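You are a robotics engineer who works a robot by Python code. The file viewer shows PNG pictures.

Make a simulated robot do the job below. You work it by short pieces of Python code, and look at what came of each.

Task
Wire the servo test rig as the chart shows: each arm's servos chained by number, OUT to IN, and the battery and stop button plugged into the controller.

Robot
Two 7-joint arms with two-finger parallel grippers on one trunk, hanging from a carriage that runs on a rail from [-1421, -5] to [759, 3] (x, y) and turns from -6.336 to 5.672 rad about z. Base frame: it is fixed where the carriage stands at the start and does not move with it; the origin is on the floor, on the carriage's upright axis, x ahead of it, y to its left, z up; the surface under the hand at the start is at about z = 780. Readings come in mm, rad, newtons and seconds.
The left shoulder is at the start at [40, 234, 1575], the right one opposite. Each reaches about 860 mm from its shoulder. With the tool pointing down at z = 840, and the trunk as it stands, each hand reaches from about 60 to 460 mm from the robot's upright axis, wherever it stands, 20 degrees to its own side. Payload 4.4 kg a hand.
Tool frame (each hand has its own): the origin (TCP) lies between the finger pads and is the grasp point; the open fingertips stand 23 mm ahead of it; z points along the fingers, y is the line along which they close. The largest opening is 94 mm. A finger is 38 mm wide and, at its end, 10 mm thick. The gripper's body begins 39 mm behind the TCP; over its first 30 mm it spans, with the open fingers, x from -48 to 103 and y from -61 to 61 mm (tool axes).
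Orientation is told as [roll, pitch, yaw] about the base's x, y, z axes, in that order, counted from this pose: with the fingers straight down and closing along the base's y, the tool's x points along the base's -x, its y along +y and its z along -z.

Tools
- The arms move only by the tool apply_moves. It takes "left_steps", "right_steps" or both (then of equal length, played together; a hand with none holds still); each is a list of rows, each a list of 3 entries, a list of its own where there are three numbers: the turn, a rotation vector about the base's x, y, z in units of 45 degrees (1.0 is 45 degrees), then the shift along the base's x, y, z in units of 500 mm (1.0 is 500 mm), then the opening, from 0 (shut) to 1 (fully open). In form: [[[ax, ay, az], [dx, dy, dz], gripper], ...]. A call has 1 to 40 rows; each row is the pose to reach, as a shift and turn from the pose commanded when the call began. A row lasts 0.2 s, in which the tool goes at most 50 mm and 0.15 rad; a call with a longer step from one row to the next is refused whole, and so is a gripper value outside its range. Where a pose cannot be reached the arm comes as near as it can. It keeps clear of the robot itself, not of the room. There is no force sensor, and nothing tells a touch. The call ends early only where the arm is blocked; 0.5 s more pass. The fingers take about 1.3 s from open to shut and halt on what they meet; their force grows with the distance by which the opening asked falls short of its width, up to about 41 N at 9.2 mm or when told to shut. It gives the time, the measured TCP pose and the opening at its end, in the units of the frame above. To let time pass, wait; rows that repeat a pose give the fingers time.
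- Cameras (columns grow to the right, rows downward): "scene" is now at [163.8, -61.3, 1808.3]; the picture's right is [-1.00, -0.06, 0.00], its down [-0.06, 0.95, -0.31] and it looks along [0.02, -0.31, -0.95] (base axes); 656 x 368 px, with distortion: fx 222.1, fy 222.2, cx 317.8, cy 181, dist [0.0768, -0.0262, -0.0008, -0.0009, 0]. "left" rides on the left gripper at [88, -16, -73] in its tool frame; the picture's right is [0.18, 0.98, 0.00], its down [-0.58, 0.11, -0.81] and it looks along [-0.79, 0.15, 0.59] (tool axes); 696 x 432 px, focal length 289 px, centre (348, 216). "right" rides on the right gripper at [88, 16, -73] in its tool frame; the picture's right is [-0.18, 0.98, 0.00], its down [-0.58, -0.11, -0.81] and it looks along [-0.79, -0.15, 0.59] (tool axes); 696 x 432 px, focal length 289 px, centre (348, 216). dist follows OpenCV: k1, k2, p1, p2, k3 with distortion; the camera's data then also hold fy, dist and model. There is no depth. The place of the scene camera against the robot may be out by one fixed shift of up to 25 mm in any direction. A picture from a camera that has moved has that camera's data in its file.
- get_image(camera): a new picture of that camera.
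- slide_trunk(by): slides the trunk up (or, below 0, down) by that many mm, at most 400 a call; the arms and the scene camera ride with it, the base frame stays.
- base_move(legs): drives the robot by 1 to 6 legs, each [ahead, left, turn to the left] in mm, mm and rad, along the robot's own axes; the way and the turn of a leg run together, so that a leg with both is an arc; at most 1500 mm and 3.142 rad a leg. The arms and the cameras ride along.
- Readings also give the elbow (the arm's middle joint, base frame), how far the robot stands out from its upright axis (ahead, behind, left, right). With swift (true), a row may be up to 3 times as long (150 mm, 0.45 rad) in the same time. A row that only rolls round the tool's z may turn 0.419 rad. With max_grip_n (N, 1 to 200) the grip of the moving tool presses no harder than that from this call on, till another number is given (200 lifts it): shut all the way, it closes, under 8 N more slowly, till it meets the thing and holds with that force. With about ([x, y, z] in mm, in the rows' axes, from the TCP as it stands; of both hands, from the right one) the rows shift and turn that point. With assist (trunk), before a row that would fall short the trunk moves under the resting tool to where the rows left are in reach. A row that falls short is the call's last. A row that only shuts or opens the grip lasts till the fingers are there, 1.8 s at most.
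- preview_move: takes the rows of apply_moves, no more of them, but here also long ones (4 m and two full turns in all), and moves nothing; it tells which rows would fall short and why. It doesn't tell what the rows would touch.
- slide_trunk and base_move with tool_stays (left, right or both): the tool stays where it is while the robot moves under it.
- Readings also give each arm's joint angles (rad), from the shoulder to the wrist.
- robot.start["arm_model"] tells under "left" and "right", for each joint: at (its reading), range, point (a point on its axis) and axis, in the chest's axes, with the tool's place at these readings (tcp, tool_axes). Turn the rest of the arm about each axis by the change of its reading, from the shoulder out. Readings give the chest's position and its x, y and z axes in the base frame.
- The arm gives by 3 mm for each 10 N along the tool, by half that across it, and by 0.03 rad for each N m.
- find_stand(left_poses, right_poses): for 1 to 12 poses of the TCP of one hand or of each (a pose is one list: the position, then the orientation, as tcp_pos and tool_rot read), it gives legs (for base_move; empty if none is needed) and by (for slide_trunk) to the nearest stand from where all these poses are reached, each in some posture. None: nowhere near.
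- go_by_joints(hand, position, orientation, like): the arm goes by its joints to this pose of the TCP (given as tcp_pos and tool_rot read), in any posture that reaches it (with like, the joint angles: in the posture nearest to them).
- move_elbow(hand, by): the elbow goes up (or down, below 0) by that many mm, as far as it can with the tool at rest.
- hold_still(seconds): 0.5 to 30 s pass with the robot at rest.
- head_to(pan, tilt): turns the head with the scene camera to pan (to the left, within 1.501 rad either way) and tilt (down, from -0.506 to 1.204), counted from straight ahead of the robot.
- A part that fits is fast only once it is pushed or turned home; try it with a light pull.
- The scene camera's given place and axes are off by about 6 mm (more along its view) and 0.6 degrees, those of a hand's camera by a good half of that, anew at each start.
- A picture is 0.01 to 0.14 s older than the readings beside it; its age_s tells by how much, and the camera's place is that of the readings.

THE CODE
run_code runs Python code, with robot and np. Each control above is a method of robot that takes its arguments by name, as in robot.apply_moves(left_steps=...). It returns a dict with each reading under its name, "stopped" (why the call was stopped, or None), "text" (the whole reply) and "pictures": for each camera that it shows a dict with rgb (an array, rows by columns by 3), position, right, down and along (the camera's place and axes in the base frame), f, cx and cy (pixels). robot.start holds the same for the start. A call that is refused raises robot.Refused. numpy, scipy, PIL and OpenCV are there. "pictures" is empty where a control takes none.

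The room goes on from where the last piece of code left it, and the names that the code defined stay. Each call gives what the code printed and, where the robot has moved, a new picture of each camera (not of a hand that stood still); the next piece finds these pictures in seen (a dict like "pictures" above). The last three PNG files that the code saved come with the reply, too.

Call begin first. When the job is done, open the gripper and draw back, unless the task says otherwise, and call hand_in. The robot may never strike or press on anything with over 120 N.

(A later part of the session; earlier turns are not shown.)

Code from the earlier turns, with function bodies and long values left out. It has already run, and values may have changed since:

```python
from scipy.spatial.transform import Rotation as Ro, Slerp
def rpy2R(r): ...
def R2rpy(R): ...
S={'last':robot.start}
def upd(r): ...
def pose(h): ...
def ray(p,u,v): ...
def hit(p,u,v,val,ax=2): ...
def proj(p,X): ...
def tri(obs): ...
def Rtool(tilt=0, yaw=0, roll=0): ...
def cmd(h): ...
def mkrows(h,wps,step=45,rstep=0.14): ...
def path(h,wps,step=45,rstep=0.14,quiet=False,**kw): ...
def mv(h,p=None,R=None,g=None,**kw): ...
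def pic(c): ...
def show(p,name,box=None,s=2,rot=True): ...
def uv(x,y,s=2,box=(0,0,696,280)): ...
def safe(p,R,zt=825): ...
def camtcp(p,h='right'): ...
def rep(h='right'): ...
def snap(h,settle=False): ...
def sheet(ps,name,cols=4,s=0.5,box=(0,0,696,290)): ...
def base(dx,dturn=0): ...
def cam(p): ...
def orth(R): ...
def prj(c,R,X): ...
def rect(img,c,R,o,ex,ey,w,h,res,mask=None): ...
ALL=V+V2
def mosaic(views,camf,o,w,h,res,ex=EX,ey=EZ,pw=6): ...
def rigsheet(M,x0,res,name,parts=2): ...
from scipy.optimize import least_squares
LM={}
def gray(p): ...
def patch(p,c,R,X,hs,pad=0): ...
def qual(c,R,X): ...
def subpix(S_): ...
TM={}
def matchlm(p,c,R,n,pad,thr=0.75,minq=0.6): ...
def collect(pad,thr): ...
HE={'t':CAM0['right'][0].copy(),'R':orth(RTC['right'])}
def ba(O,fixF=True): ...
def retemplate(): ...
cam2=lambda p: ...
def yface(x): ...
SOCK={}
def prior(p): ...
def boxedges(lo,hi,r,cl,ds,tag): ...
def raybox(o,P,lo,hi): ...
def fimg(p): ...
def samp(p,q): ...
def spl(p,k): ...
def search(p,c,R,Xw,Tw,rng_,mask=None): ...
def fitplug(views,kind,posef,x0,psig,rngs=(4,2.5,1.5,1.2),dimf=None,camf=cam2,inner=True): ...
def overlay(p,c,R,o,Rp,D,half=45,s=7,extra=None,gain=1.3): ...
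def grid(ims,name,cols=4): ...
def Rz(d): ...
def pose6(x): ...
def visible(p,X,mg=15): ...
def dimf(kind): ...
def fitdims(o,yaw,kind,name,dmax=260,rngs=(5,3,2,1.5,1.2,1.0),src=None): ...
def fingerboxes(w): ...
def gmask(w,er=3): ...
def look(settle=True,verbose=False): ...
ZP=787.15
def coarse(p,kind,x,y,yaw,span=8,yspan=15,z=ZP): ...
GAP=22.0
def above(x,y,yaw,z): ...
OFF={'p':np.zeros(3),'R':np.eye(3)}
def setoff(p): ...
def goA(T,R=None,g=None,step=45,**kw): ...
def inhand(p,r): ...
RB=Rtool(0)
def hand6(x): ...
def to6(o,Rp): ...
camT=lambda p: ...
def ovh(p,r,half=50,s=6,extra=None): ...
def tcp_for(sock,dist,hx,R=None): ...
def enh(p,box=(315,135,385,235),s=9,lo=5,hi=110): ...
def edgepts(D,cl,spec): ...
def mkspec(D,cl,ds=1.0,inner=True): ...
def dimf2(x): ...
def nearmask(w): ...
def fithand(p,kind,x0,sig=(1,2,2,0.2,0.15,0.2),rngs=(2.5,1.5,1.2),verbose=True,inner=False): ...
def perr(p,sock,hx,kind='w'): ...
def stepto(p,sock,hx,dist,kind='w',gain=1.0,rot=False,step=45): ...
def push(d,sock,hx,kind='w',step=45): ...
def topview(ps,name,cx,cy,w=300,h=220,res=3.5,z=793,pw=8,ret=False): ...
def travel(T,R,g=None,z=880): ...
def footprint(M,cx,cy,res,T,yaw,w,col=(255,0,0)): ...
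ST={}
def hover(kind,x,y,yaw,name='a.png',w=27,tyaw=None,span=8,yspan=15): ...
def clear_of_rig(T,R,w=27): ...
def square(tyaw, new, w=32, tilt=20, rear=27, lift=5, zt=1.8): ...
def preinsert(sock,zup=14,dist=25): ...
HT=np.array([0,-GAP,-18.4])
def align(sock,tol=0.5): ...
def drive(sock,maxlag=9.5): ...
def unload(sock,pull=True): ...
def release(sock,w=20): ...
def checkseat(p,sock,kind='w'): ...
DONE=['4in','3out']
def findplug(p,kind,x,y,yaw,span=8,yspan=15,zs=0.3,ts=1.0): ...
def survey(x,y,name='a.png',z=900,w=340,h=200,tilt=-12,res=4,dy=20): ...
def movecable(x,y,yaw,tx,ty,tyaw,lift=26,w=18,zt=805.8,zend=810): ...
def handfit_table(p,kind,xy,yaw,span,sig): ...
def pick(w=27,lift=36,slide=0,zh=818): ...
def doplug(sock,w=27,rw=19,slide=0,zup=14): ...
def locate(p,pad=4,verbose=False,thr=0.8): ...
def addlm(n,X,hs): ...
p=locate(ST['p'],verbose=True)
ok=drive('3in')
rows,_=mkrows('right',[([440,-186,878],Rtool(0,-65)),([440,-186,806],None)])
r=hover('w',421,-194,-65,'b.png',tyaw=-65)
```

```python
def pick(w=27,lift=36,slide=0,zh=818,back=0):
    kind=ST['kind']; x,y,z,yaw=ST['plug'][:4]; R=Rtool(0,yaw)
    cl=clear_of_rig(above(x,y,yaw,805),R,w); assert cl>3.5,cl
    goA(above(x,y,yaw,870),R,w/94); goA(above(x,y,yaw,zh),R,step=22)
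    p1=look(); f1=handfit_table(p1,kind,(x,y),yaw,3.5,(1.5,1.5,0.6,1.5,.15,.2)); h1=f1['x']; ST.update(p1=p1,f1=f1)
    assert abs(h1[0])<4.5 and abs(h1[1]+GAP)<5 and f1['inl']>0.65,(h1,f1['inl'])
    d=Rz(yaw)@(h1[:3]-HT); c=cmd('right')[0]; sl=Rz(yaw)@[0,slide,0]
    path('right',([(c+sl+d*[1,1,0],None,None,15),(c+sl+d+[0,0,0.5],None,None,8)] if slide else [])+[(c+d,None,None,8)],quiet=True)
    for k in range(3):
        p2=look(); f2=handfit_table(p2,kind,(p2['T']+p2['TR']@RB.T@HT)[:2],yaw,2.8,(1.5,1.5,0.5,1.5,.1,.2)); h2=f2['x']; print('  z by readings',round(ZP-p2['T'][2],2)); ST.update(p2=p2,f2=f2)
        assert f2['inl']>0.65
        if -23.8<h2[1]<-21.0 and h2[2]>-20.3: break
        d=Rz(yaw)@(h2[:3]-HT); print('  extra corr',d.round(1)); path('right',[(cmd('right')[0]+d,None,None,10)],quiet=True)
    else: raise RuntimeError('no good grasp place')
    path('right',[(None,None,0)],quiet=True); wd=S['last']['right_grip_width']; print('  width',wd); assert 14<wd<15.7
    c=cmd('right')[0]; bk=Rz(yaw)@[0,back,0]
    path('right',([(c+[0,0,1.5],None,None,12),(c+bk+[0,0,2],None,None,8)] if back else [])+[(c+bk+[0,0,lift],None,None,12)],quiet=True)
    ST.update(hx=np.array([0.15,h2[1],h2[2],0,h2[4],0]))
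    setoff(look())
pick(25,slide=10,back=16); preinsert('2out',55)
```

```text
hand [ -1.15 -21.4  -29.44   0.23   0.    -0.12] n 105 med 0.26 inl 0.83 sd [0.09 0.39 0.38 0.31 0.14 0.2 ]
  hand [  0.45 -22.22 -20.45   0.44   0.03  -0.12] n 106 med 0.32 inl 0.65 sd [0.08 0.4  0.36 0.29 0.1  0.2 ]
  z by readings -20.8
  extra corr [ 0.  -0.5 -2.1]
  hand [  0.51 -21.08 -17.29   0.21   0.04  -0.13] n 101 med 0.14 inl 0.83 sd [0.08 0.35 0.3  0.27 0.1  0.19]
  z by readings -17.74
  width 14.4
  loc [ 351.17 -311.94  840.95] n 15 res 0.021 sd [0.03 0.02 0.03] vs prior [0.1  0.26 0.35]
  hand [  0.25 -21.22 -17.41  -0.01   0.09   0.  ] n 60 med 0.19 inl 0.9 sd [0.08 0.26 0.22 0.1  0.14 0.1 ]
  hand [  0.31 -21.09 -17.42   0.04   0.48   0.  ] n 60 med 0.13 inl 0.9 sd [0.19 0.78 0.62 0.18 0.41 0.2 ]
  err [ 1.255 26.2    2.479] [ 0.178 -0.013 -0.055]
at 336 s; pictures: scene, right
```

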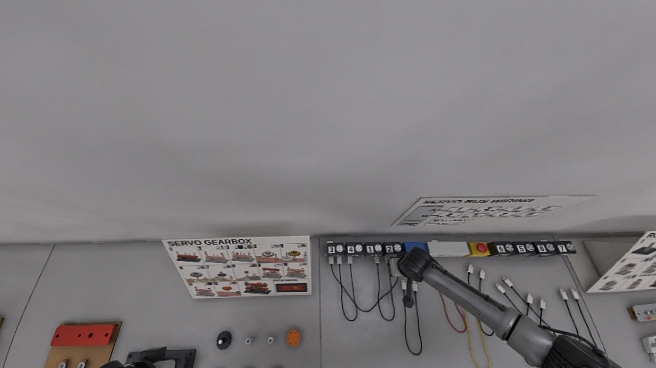

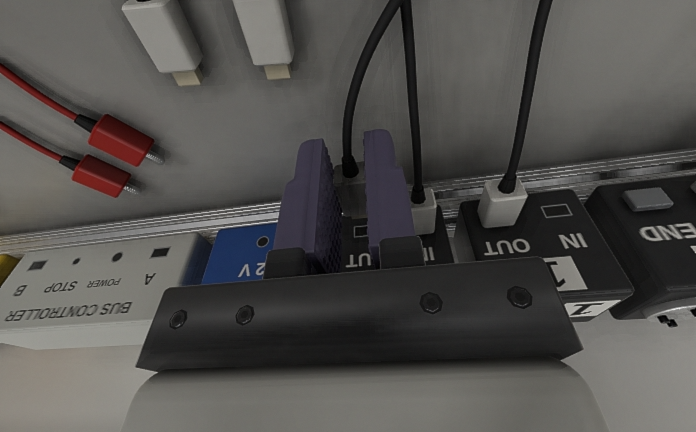

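```python
def finish(sock,rw=19):
    align(sock)
    if not drive(sock): return False
    if not unload(sock): print('PULL FAILED'); return False
    release(sock,rw); DONE.append(sock); return True
if finish('2out'):
    travel([330,-250,900],Rtool(0,0)); base(-190)
    OFF['p']=np.zeros(3);OFF['R']=np.eye(3)
    survey(240,-245,z=930,dy=-10)
```

```text
align [[-0.7, 18.0, 0.6], [0.5, 14.2, -0.2], [0.4, 10.6, -0.4], [-0.6, 9.6, -0.4], [-0.5, 13.1, 0.6], [-0.5, 12.0, 0.5], [0.7, 11.0, 0.4]] n 15
    ([0.74, 6.97, 0.68], [0.3, 1.4, 0.3])
    ([0.37, 5.39, 0.64], [-0.0, 2.8, 0.3])
    ([0.35, 2.4, 0.63], [-0.1, 2.8, 0.3])
    ([0.38, 0.19, 0.58], [0.0, 3.6, 0.3])
    ([0.35, 0.16, 0.56], [-0.0, 6.5, 0.4])
    ([0.35, 0.15, 0.56], [-0.0, 7.5, 0.4])
  home
  pull [0.36 0.16 0.67] lag [-0.  -2.3 -0.1]
  seat 2out [ 0.09 -0.27  0.01] [ 0.3 -0.4 -1.1] n 86 inl 0.92
base [465.4, 2.2, -1.57] [145.3, -250.9, 902.9] [791.7, -98.9, 1057.1] 358.0
at 360 s; pictures: scene, right, left, a.png
```

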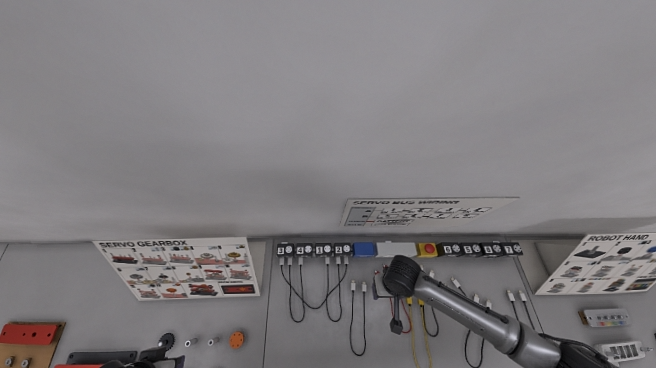

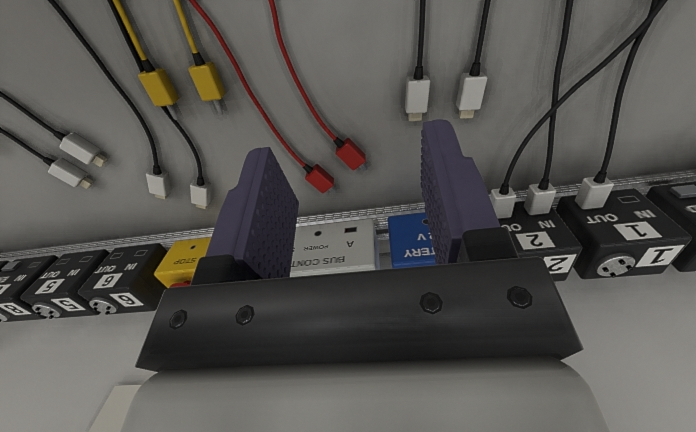

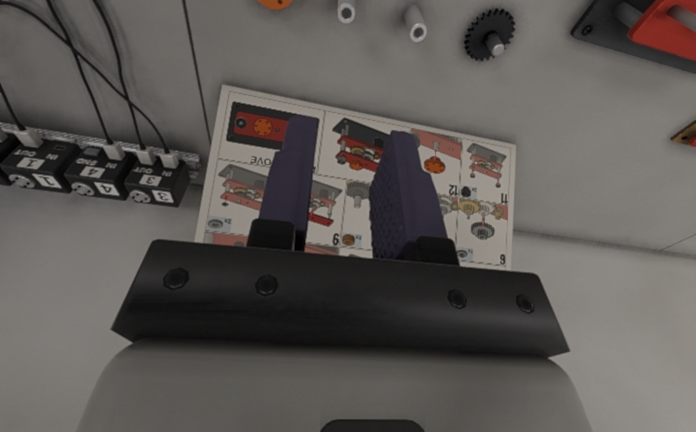

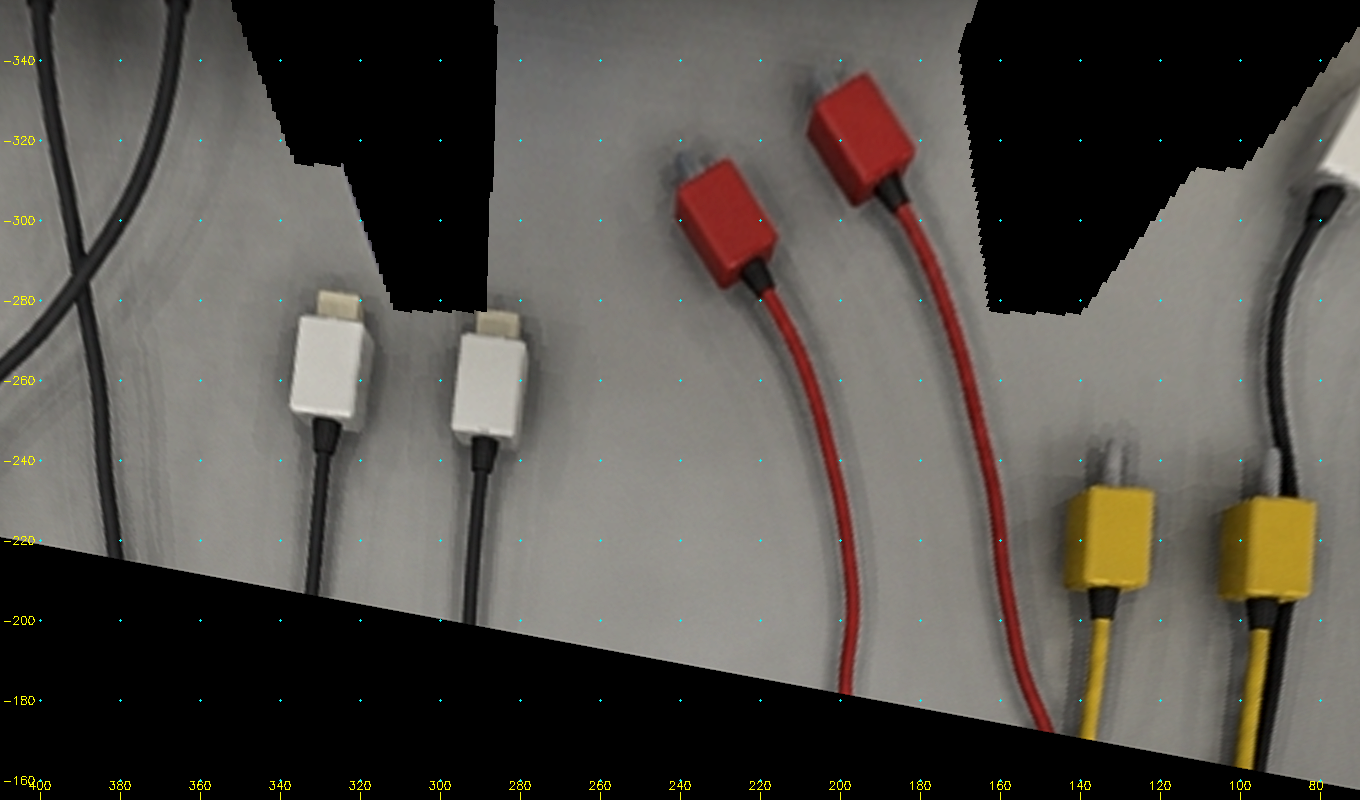

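```python
r=hover('w',326,-275,-5,'b.png')
if r['inl']>0.8:
    pick(26); preinsert('1in',45)
```

```text
loc [ 325.84 -253.7   878.66] n 23 res 0.029 sd [0.04 0.04 0.07] vs prior [-0.68 -0.03  0.19]
  plug [ 325.86 -274.    787.18   -6.54    0.16    0.11] n 128 med 0.1 inl 1.0 score 18.4
  clear 55.8
  hand [  0.34 -19.85 -32.02  -0.17  -0.32  -0.04] n 114 med 0.15 inl 0.9 sd [0.08 0.33 0.35 0.27 0.14 0.19]
  hand [ -0.41 -21.88 -18.48   0.11  -0.29  -0.04] n 93 med 0.14 inl 0.87 sd [0.08 0.35 0.32 0.28 0.1  0.2 ]
  z by readings -19.06
  width 14.7
  loc [ 450.89 -312.78  839.11] n 10 res 0.031 sd [0.06 0.03 0.04] vs prior [-0.87  0.38  0.5 ]
  hand [  0.08 -21.88 -18.39   0.    -0.26  -0.  ] n 66 med 0.14 inl 0.85 sd [0.07 0.26 0.22 0.1  0.13 0.1 ]
  hand [  0.17 -21.42 -18.05  -0.02   0.04  -0.01] n 65 med 0.1 inl 0.86 sd [0.22 0.88 0.68 0.18 0.43 0.2 ]
  err [ 0.681 24.282 -0.33 ] [-0.277  0.112 -0.382]
at 372 s; pictures: scene, right, b.png
```

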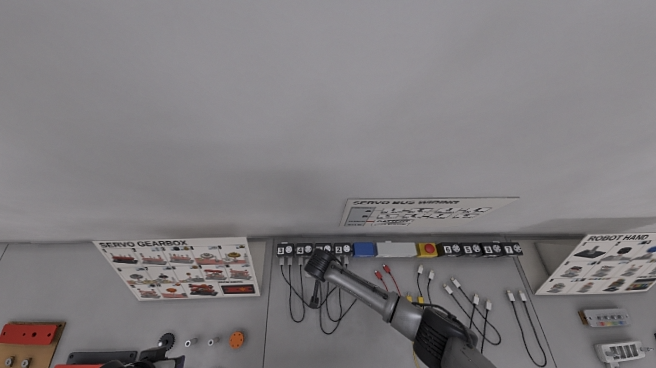

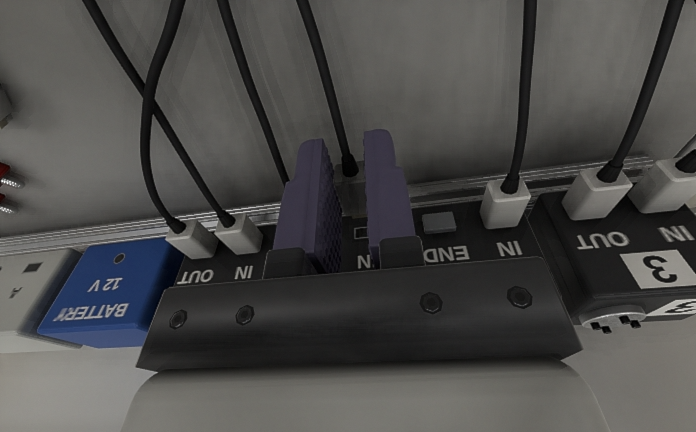

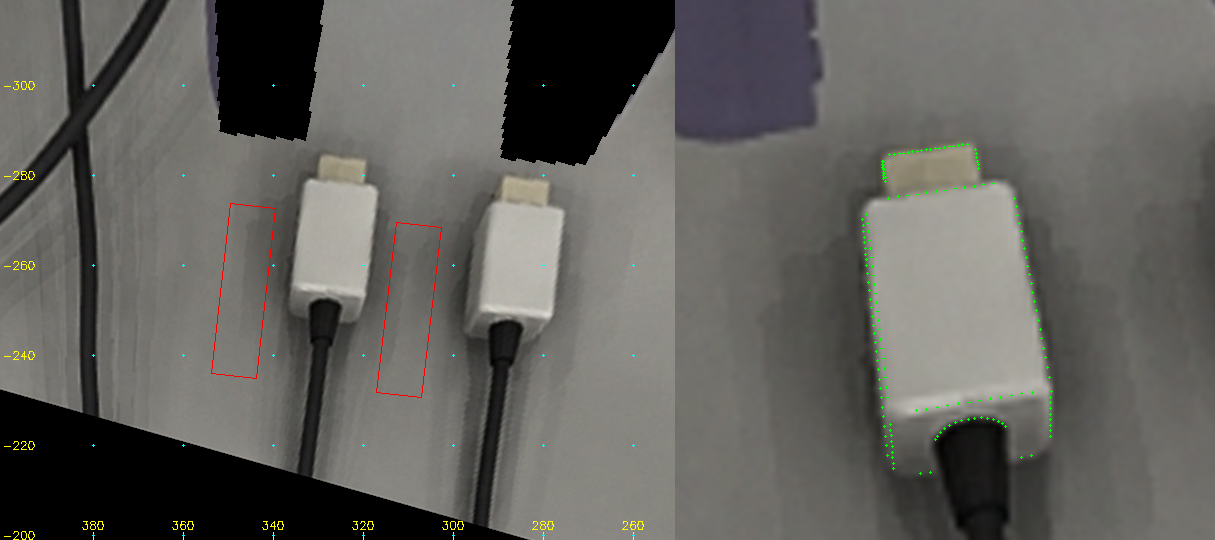

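```python
if finish('1in'):
    survey(290,-225,z=930,dy=-15)
```

```text
align [[-0.4, 18.7, -0.6], [-0.4, 14.7, 0.4], [0.5, 11.1, 0.2]] n 17
    ([0.04, 6.78, 0.25], [-0.3, 1.3, -0.0])
    ([-0.15, 5.83, 0.24], [-0.6, 3.3, -0.0])
    ([-0.15, 4.77, 0.23], [-0.6, 5.2, 0.0])
    ([-0.17, 3.7, 0.22], [-0.6, 7.1, 0.0])
    ([-0.31, -0.19, 0.22], [-0.8, 6.1, 0.2])
    ([-0.3, -0.24, 0.18], [-0.7, 8.1, 0.1])
  home
  pull [-0.32 -0.2   0.3 ] lag [-0.3 -2.2 -0.3]
  seat 1in [-0.19 -0.2   0.01] [ 0.9 -0.4 -1.5] n 96 inl 0.94
at 389 s; pictures: scene, right, a.png
```

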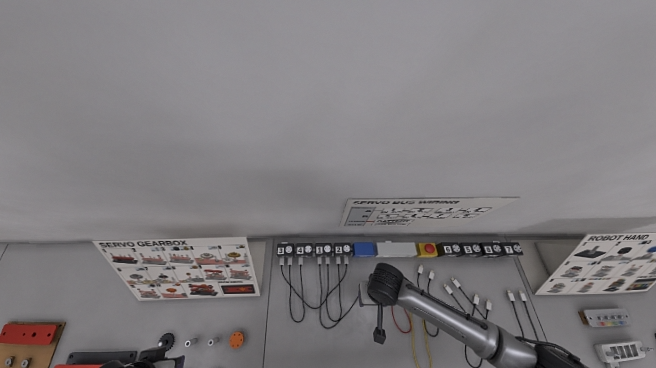

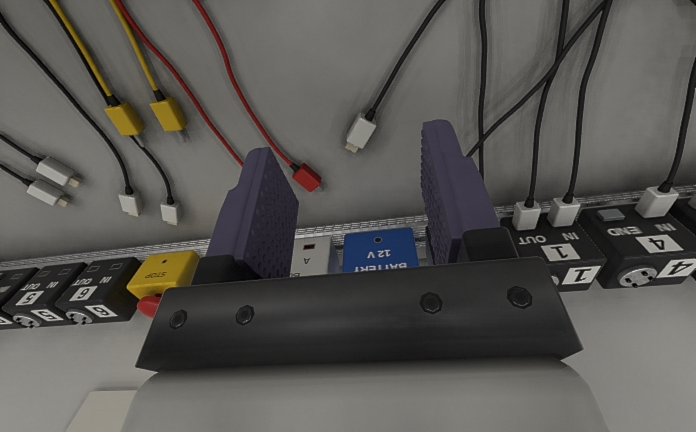

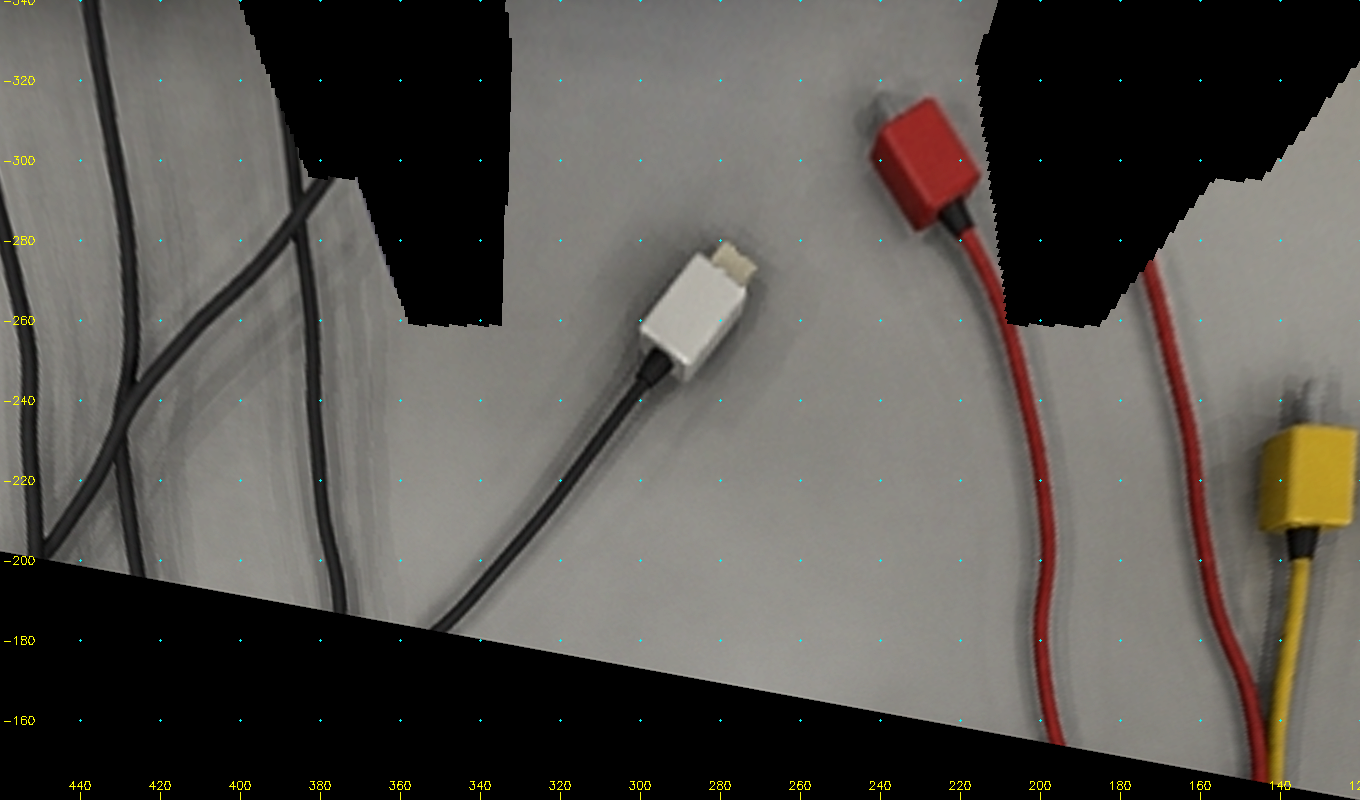

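```python
r=findplug(ST['sv'],'w',280,-270,-35); ST.update(plug=r['x'],kind='w')
assert r['inl']>0.8
square(-35,(336,-252,-12),w=28)
survey(270,-235,z=930,dy=-25)
```

```text
plug [ 279.49 -270.44  787.15  -37.94    0.12   -0.02] n 134 med 0.1 inl 0.92 score 18.3
  clear 59.4
  plug [ 279.66 -270.37  787.4   -37.89    0.03   -0.16] n 87 med 0.08 inl 0.95 score 10.4
  corr [ -4.2  -0.1 -16.2]
  width 15.3
at 400 s; pictures: scene, right, a.png
```

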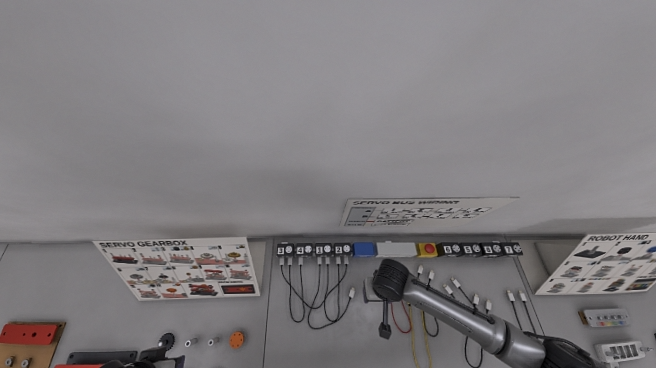

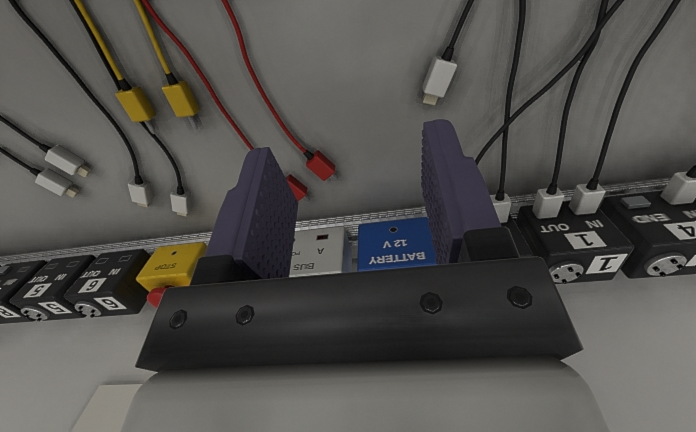

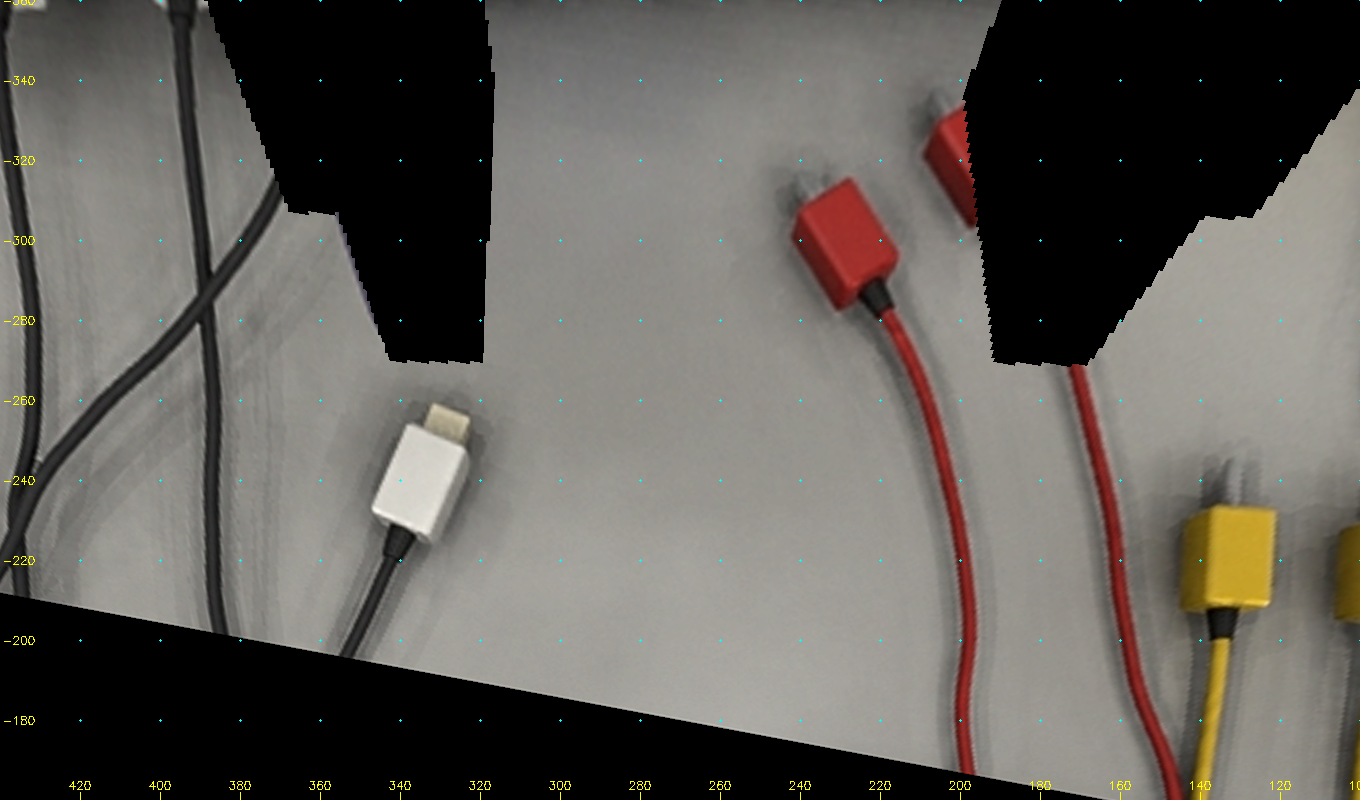

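```python
r=hover('r',234.8,-309.7,32,'b.png',tyaw=32)
if r['inl']>0.75:
    pick(26); preinsert('bat',14)
    grid([ovh(ST[a],ST[b],36,6) for a,b in(('p1','f1'),('p2','f2'),('p5','f5'))],'a.png',3)
```

```text
loc [ 221.2  -293.21  876.99] n 13 res 0.038 sd [0.05 0.06 0.06] vs prior [0.41 0.28 0.25]
  plug [ 234.96 -309.74  787.11   31.84   -0.19    0.59] n 102 med 0.12 inl 0.86 score 12.8
  clear 11.1
  hand [  0.41 -21.71 -31.11   0.17  -0.22   0.05] n 92 med 0.17 inl 0.87 sd [0.09 0.35 0.33 0.31 0.15 0.19]
  hand [ -1.91 -22.55 -19.2    0.26  -0.22   0.06] n 91 med 0.23 inl 0.85 sd [0.11 0.37 0.3  0.35 0.1  0.2 ]
  z by readings -19.06
  width 14.6
  loc [ 287.62 -314.03  840.37] n 14 res 0.033 sd [0.03 0.02 0.03] vs prior [-0.06 -0.05 -0.41]
  hand [  0.38 -22.79 -19.35  -0.02  -0.23   0.01] n 53 med 0.2 inl 0.81 sd [0.08 0.28 0.23 0.1  0.15 0.1 ]
  hand [  0.5  -22.7  -19.26   0.01  -0.21   0.  ] n 51 med 0.13 inl 0.82 sd [0.26 1.1  0.82 0.19 0.72 0.2 ]
  err [-0.036 22.698  0.078] [-0.39   0.011  0.25 ]
at 411 s; pictures: scene, right, b.png, a.png
```

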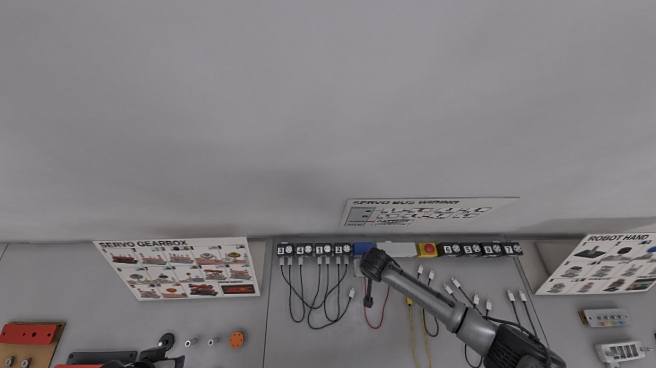

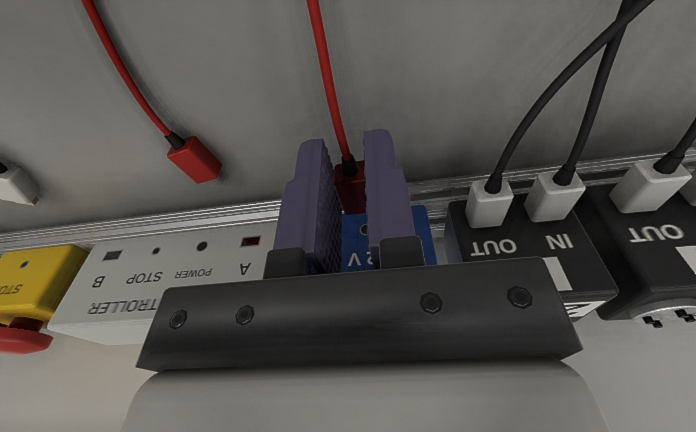

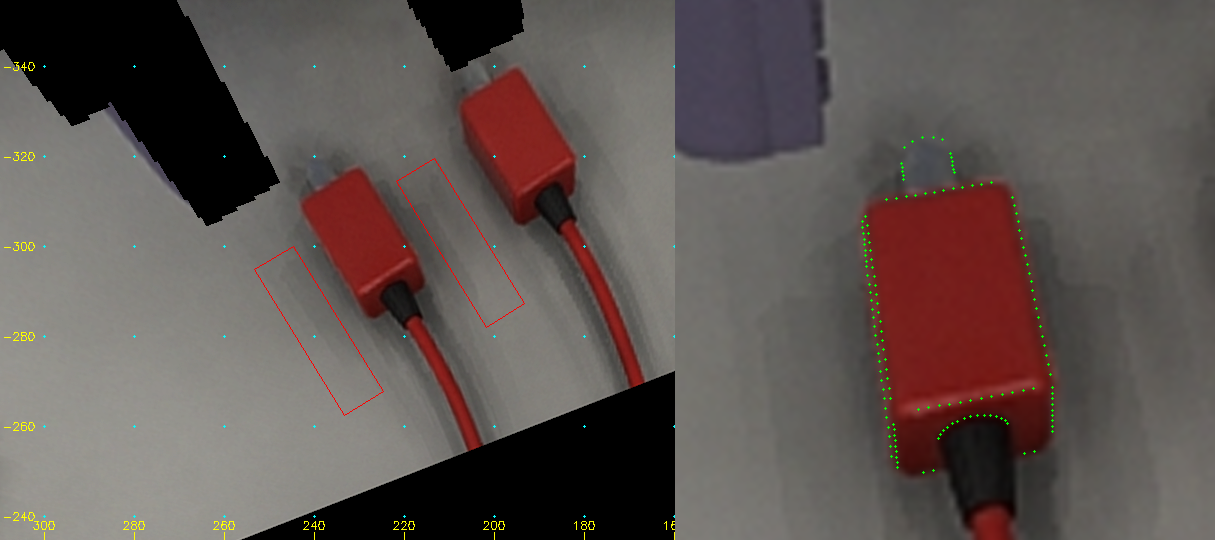

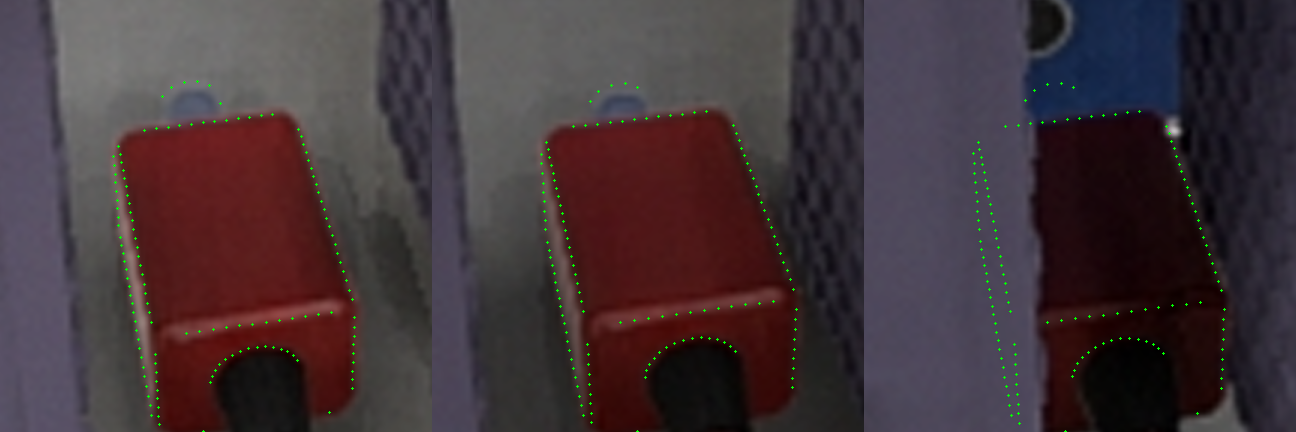

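```python
ST['hx'][0]=0.2
if finish('bat',22):
    survey(215,-275,z=920,dy=-15,w=300,h=160)
```

```text
align [[-0.3, 19.7, 0.0], [0.8, 16.2, 1.3], [-0.3, 13.2, 1.2], [-0.2, 11.2, 0.2]] n 17
    ([-0.06, 7.54, -0.09], [-0.1, 0.7, -0.4])
    ([-0.01, 6.07, -0.11], [-0.0, 2.2, -0.4])
    ([0.01, 4.7, -0.09], [0.0, 3.7, -0.1])
    ([0.03, 3.51, -0.13], [0.1, 5.5, -0.2])
    ([0.06, -0.69, -0.15], [0.1, 4.4, -0.2])
    ([0.06, -0.74, -0.17], [0.1, 7.2, -0.1])
    ([0.06, -0.74, -0.19], [0.1, 8.4, -0.1])
  home
  pull [ 0.06 -0.73 -0.05] lag [ 0.1 -2.1 -0.5]
  seat bat [ 0.11  0.16 -0.  ] [ 0.7 -0.4 -0. ] n 93 inl 0.85
at 429 s; pictures: scene, right, a.png
```

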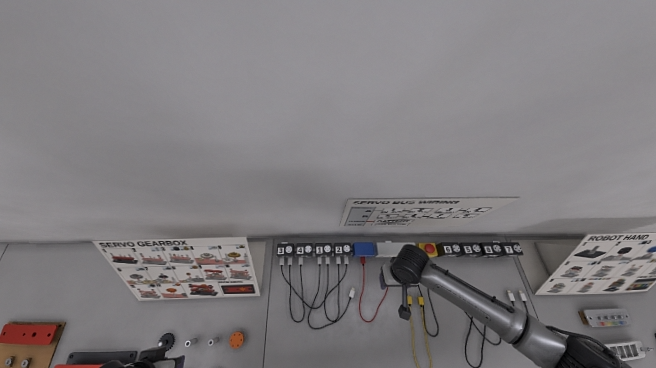

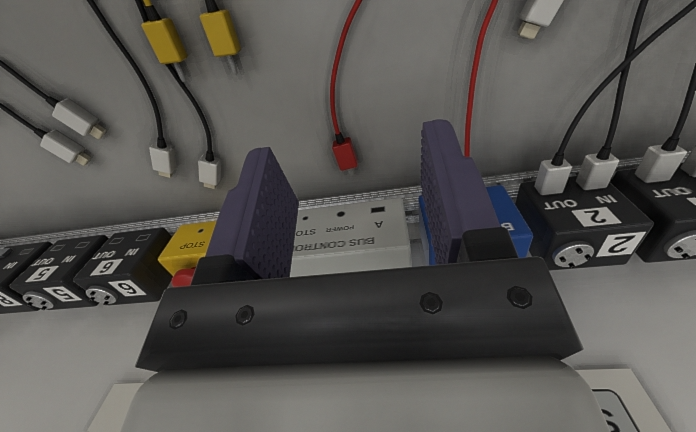

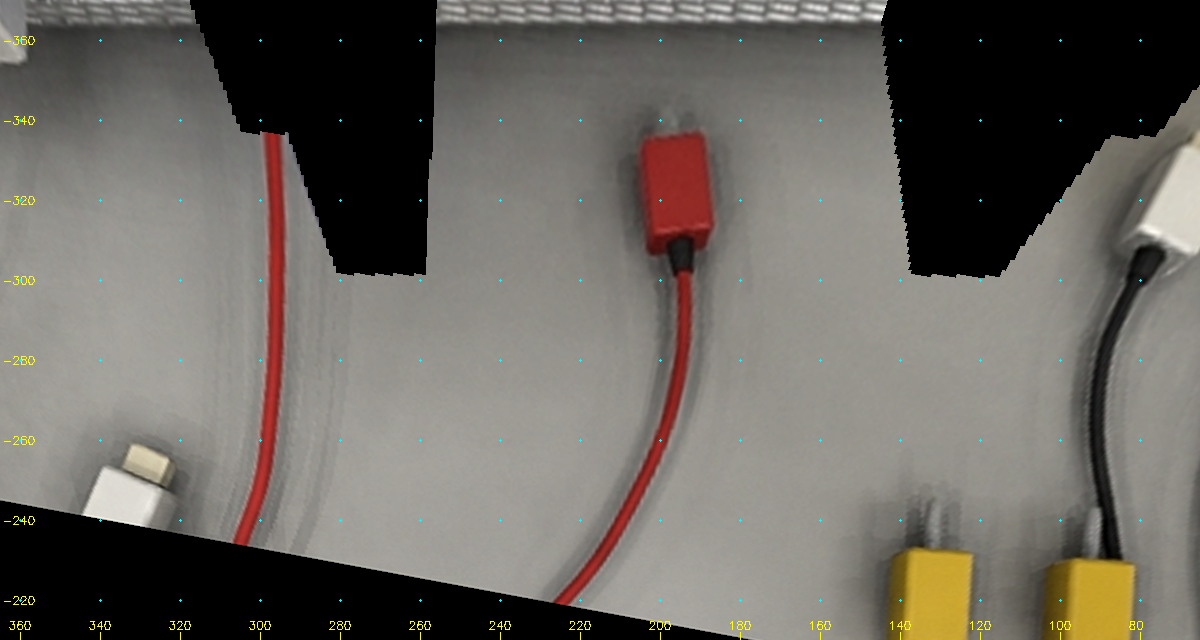

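```python
r=findplug(ST['sv'],'r',197,-333,4); ST.update(plug=r['x'],kind='r')
assert r['inl']>0.7
a=square(2,(198,-298,-2),w=28)
r=hover('r',a[0],a[1]-6,a[2],'a.png',span=14,yspan=25)
```

```text
plug [ 197.42 -334.14  787.13    6.39   -0.26    0.28] n 95 med 0.11 inl 0.85 score 13.8
  clear 11.3
  plug [ 197.46 -334.75  787.01    6.7    -0.86    0.28] n 90 med 0.14 inl 0.88 score 11.3
  corr [ -1.1  -1.5 -16.6]
  width 15.0
  loc [ 199.93 -283.99  877.93] n 31 res 0.042 sd [0.03 0.03 0.05] vs prior [ 0.24 -0.4  -0.28]
  plug [ 194.71 -302.1   787.05  -11.68   -0.13    0.09] n 108 med 0.14 inl 0.92 score 13.9
  clear 25.8
at 440 s; pictures: scene, right, a.png
```

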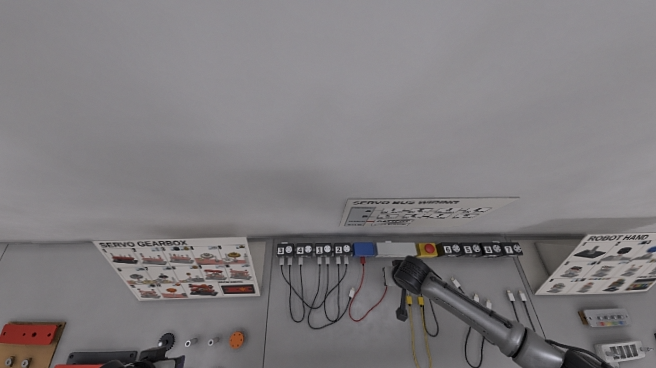

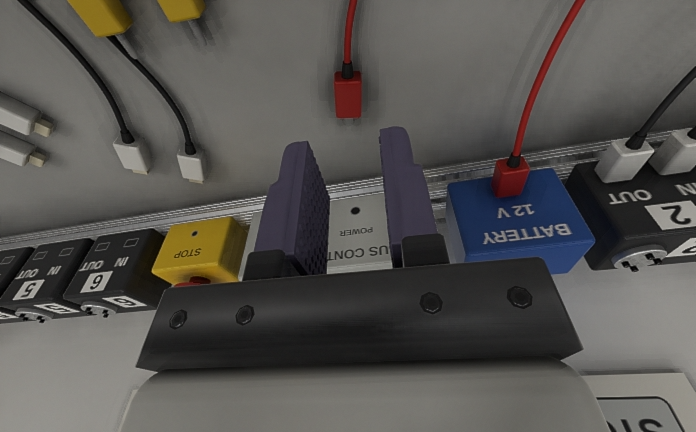

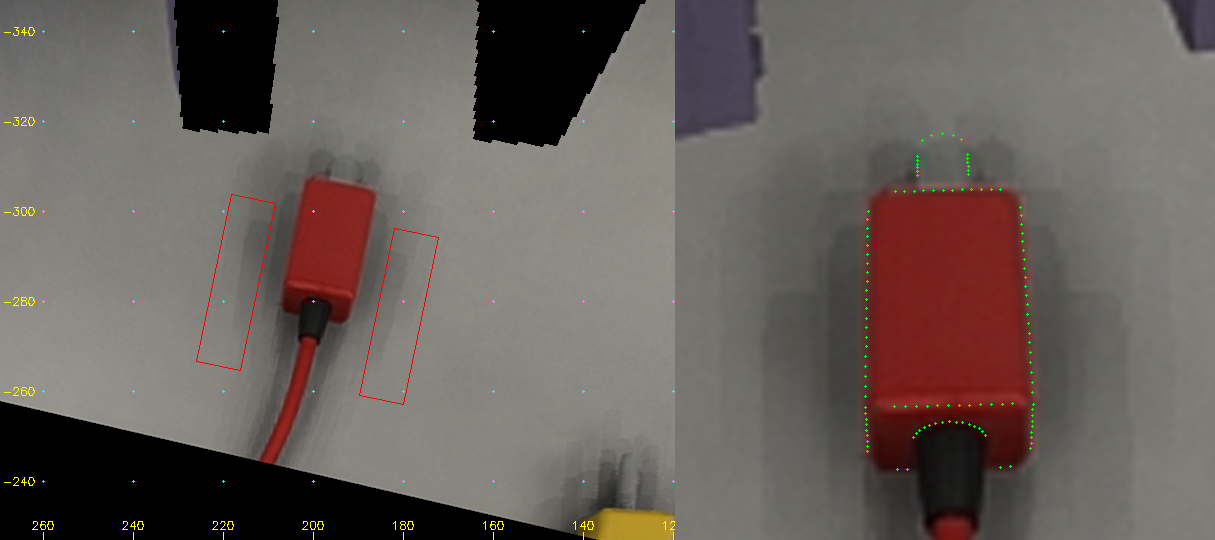

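```python
pick(27); preinsert('pow',10); ST['hx'][0]=0.2
ST['hx'][1:3]+=[0.4,0.35]   # the red fit sat this far along the line of sight at the battery
if finish('pow',21):
    survey(320,-215,z=930,dy=-25,w=300,h=160)
```

```text
hand [ -1.42 -22.87 -33.04  -0.25   0.17   0.09] n 95 med 0.13 inl 0.82 sd [0.1  0.35 0.37 0.32 0.15 0.19]
  hand [  1.47 -21.4  -18.75  -0.2    0.13   0.04] n 91 med 0.21 inl 0.78 sd [0.08 0.38 0.3  0.34 0.1  0.19]
  z by readings -18.82
  width 14.5
  loc [ 186.25 -314.05  840.21] n 11 res 0.028 sd [0.05 0.03 0.04] vs prior [0.27 0.36 0.23]
  hand [  0.   -21.3  -18.5    0.01   0.11  -0.  ] n 57 med 0.31 inl 0.7 sd [0.09 0.28 0.23 0.1  0.15 0.1 ]
  hand [  0.65 -20.73 -17.99   0.02  -0.29   0.02] n 54 med 0.18 inl 0.76 sd [0.23 0.88 0.67 0.19 0.64 0.2 ]
  err [-0.003 24.648  0.628] [ 0.228 -0.075 -0.067]
  align [[0.1, 19.7, 0.8], [-0.7, 15.5, 0.6], [-0.3, 12.0, 0.1]] n 11
    ([0.13, 7.91, 0.48], [0.2, 1.1, 0.3])
    ([0.13, 6.84, 0.49], [0.2, 3.0, 0.3])
    ([0.14, 5.11, 0.44], [0.3, 4.3, 0.2])
    ([0.12, 4.01, 0.41], [0.1, 6.1, 0.3])
    ([0.11, 0.07, 0.42], [0.1, 5.1, 0.4])
    ([0.1, 0.04, 0.4], [0.1, 8.1, 0.4])
  home
  pull [0.09 0.06 0.48] lag [ 0.1 -2.2 -0.3]
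  seat pow [ 0.05 -0.01 -0.  ] [ 0.6 -0.2  0.4] n 94 inl 0.83
at 466 s; pictures: scene, right, a.png
```

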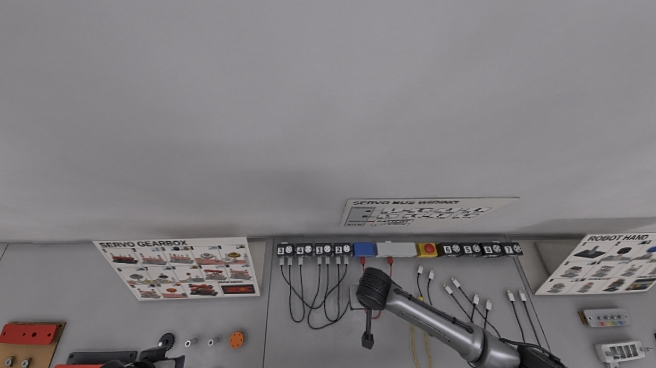

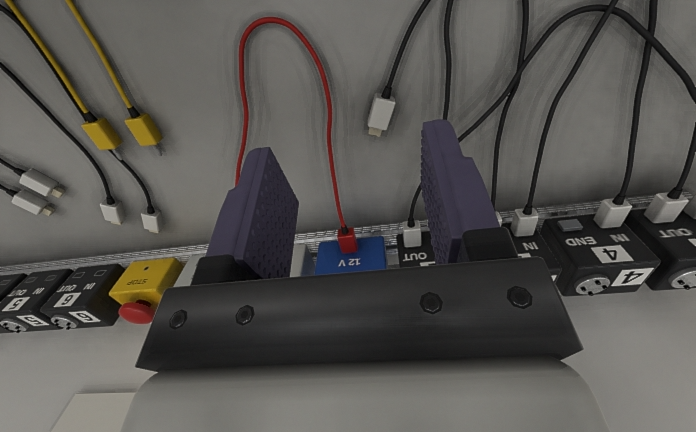

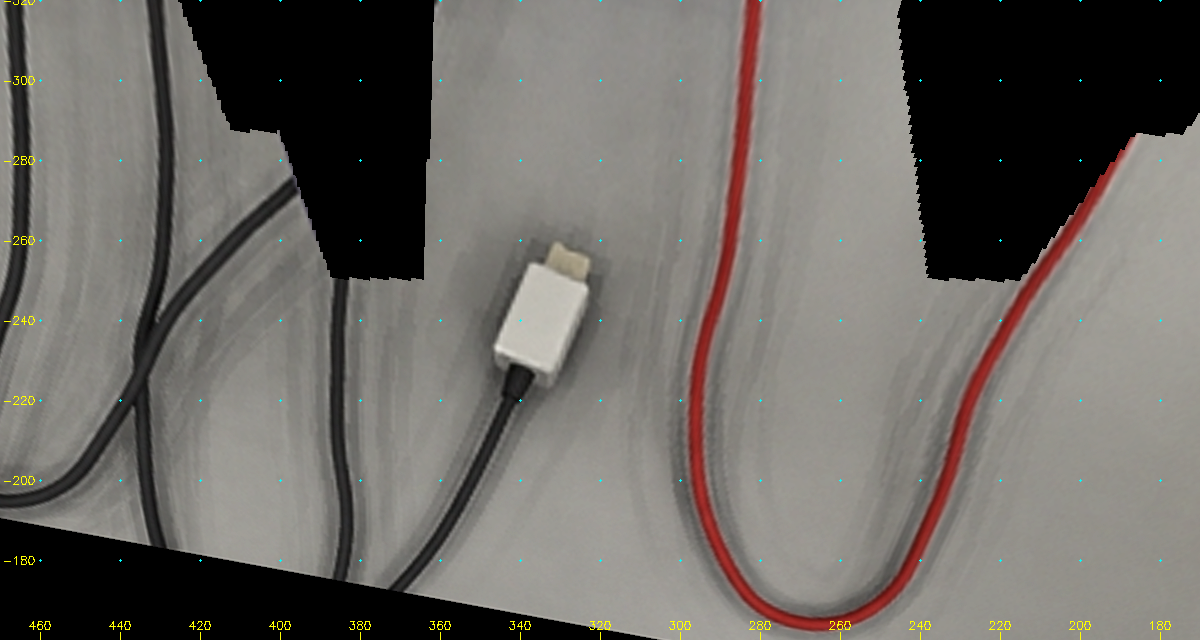

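```python
r=hover('w',330,-250,-21,'b.png')
if r['inl']>0.8:
    pick(26); preinsert('A',50)
    grid([ovh(ST[a],ST[b],36,6) for a,b in(('p1','f1'),('p2','f2'),('p5','f5'))],'a.png',3)
```

```text
loc [ 336.18 -229.76  879.66] n 12 res 0.016 sd [0.09 0.1  0.11] vs prior [-0.46  0.62  0.31]
  plug [ 329.89 -250.27  787.17  -23.19    0.03    0.17] n 128 med 0.1 inl 1.0 score 18.0
  clear 72.6
  hand [ -0.95 -22.63 -30.84  -0.03   0.24   0.01] n 104 med 0.22 inl 0.82 sd [0.08 0.42 0.43 0.31 0.15 0.2 ]
  hand [  0.29 -20.75 -18.96  -0.02   0.23   0.03] n 101 med 0.15 inl 0.95 sd [0.08 0.35 0.31 0.28 0.1  0.19]
  z by readings -19.14
  extra corr [ 0.8  1.  -0.6]
  hand [  0.62 -22.08 -18.22  -0.01   0.23   0.04] n 93 med 0.16 inl 0.86 sd [0.08 0.38 0.34 0.29 0.1  0.2 ]
  z by readings -18.61
  width 15.0
  loc [ 217.34 -313.3   839.86] n 9 res 0.026 sd [0.05 0.02 0.03] vs prior [-0.39  0.06  0.34]
  hand [  0.14 -22.09 -18.2   -0.     0.26  -0.  ] n 61 med 0.13 inl 0.98 sd [0.08 0.26 0.22 0.1  0.13 0.1 ]
  hand [  0.25 -21.48 -17.75  -0.01   0.59  -0.  ] n 61 med 0.13 inl 0.97 sd [0.2  0.81 0.63 0.18 0.41 0.2 ]
  err [-0.856 24.433  0.637] [ 0.219 -0.159 -0.351]
at 479 s; pictures: scene, right, b.png, a.png
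```

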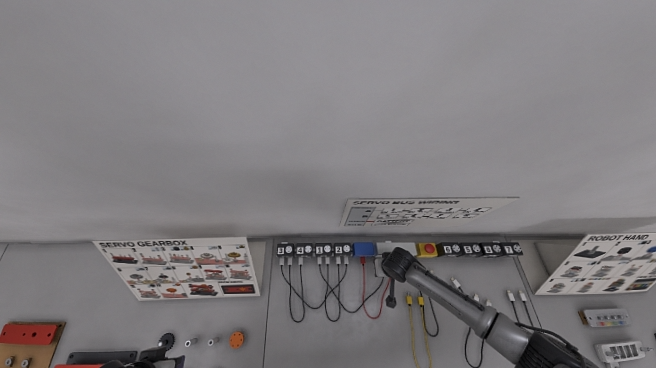

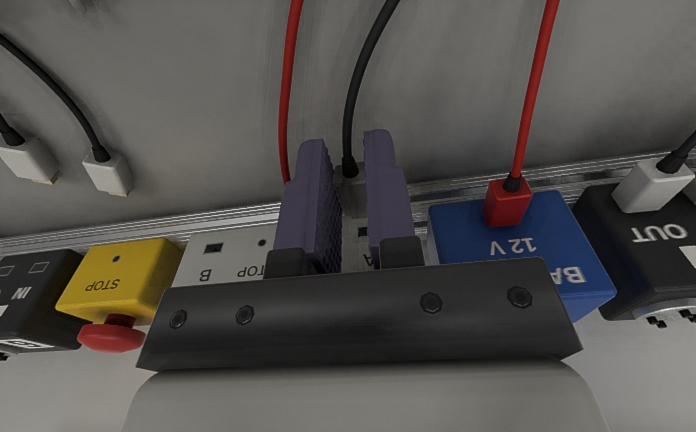

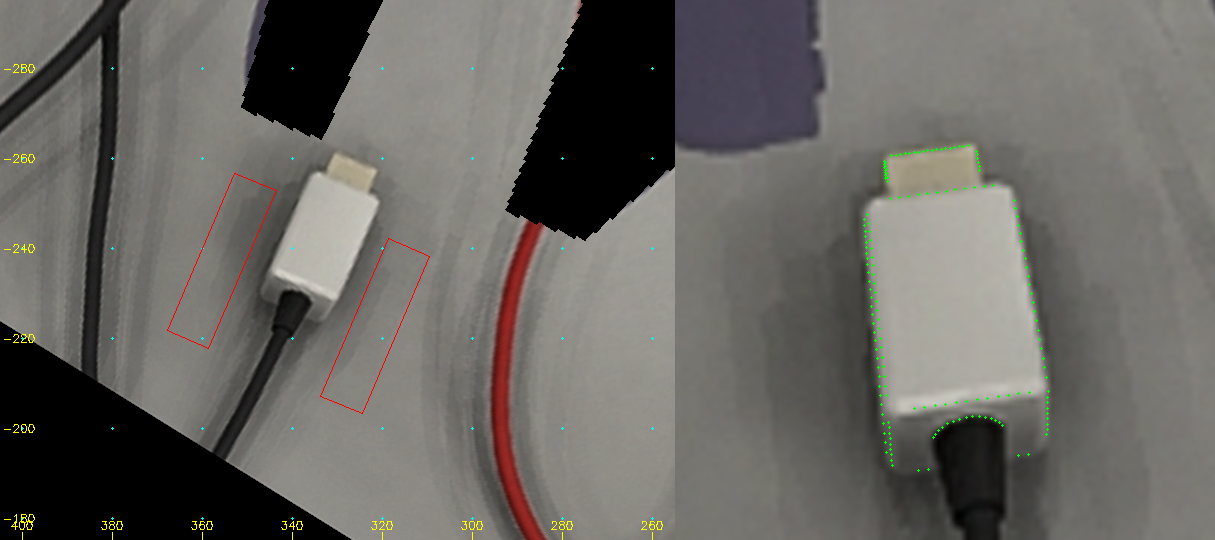

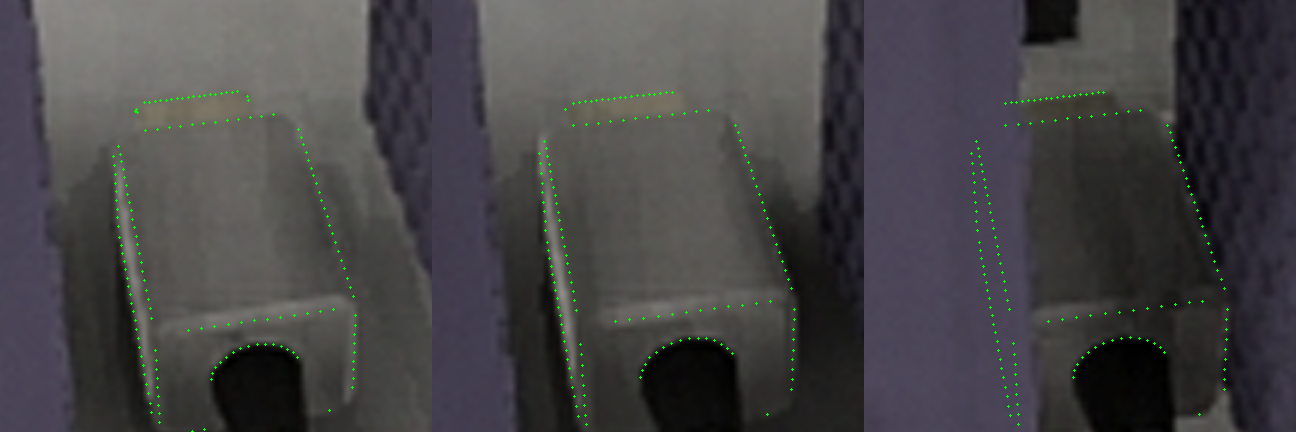

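```python
if finish('A'):
    travel([260,-230,910],Rtool(0,0)); base(-170)
    OFF['p']=np.zeros(3);OFF['R']=np.eye(3)
    pa=survey(90,-240,z=940,name='b.png'); pb=survey(60,-140,z=940,name='b.png',tilt=-20)
    topview([pa,pb],'a.png',40,-190,380,320,3.2,z=787)
```

```text
align [[0.3, 19.2, 1.6], [-0.0, 14.4, -0.1], [0.2, 10.5, -0.2], [0.1, 9.4, 0.8]] n 7
    ([0.22, 6.74, 0.22], [0.1, 1.2, -0.3])
    ([0.27, 5.87, 0.18], [0.1, 3.2, -0.2])
    ([0.28, 4.63, 0.17], [0.2, 5.0, -0.2])
    ([0.28, 3.75, 0.14], [0.1, 7.0, -0.1])
    ([0.21, -0.21, 0.09], [0.1, 5.6, -0.2])
    ([0.21, -0.28, 0.05], [0.1, 7.4, -0.2])
  home
  pull [ 0.21 -0.3   0.17] lag [ 0.1 -2.2 -0.4]
  seat A [0.22 0.09 0.  ] [ 0.3  0.1 -0.2] n 105 inl 0.8
base [290.2, -0.2, -1.571] [90.9, -226.7, 911.9] [620.9, -101.9, 1057.2] 497.6
at 501 s; pictures: scene, right, left, b.png, a.png
```

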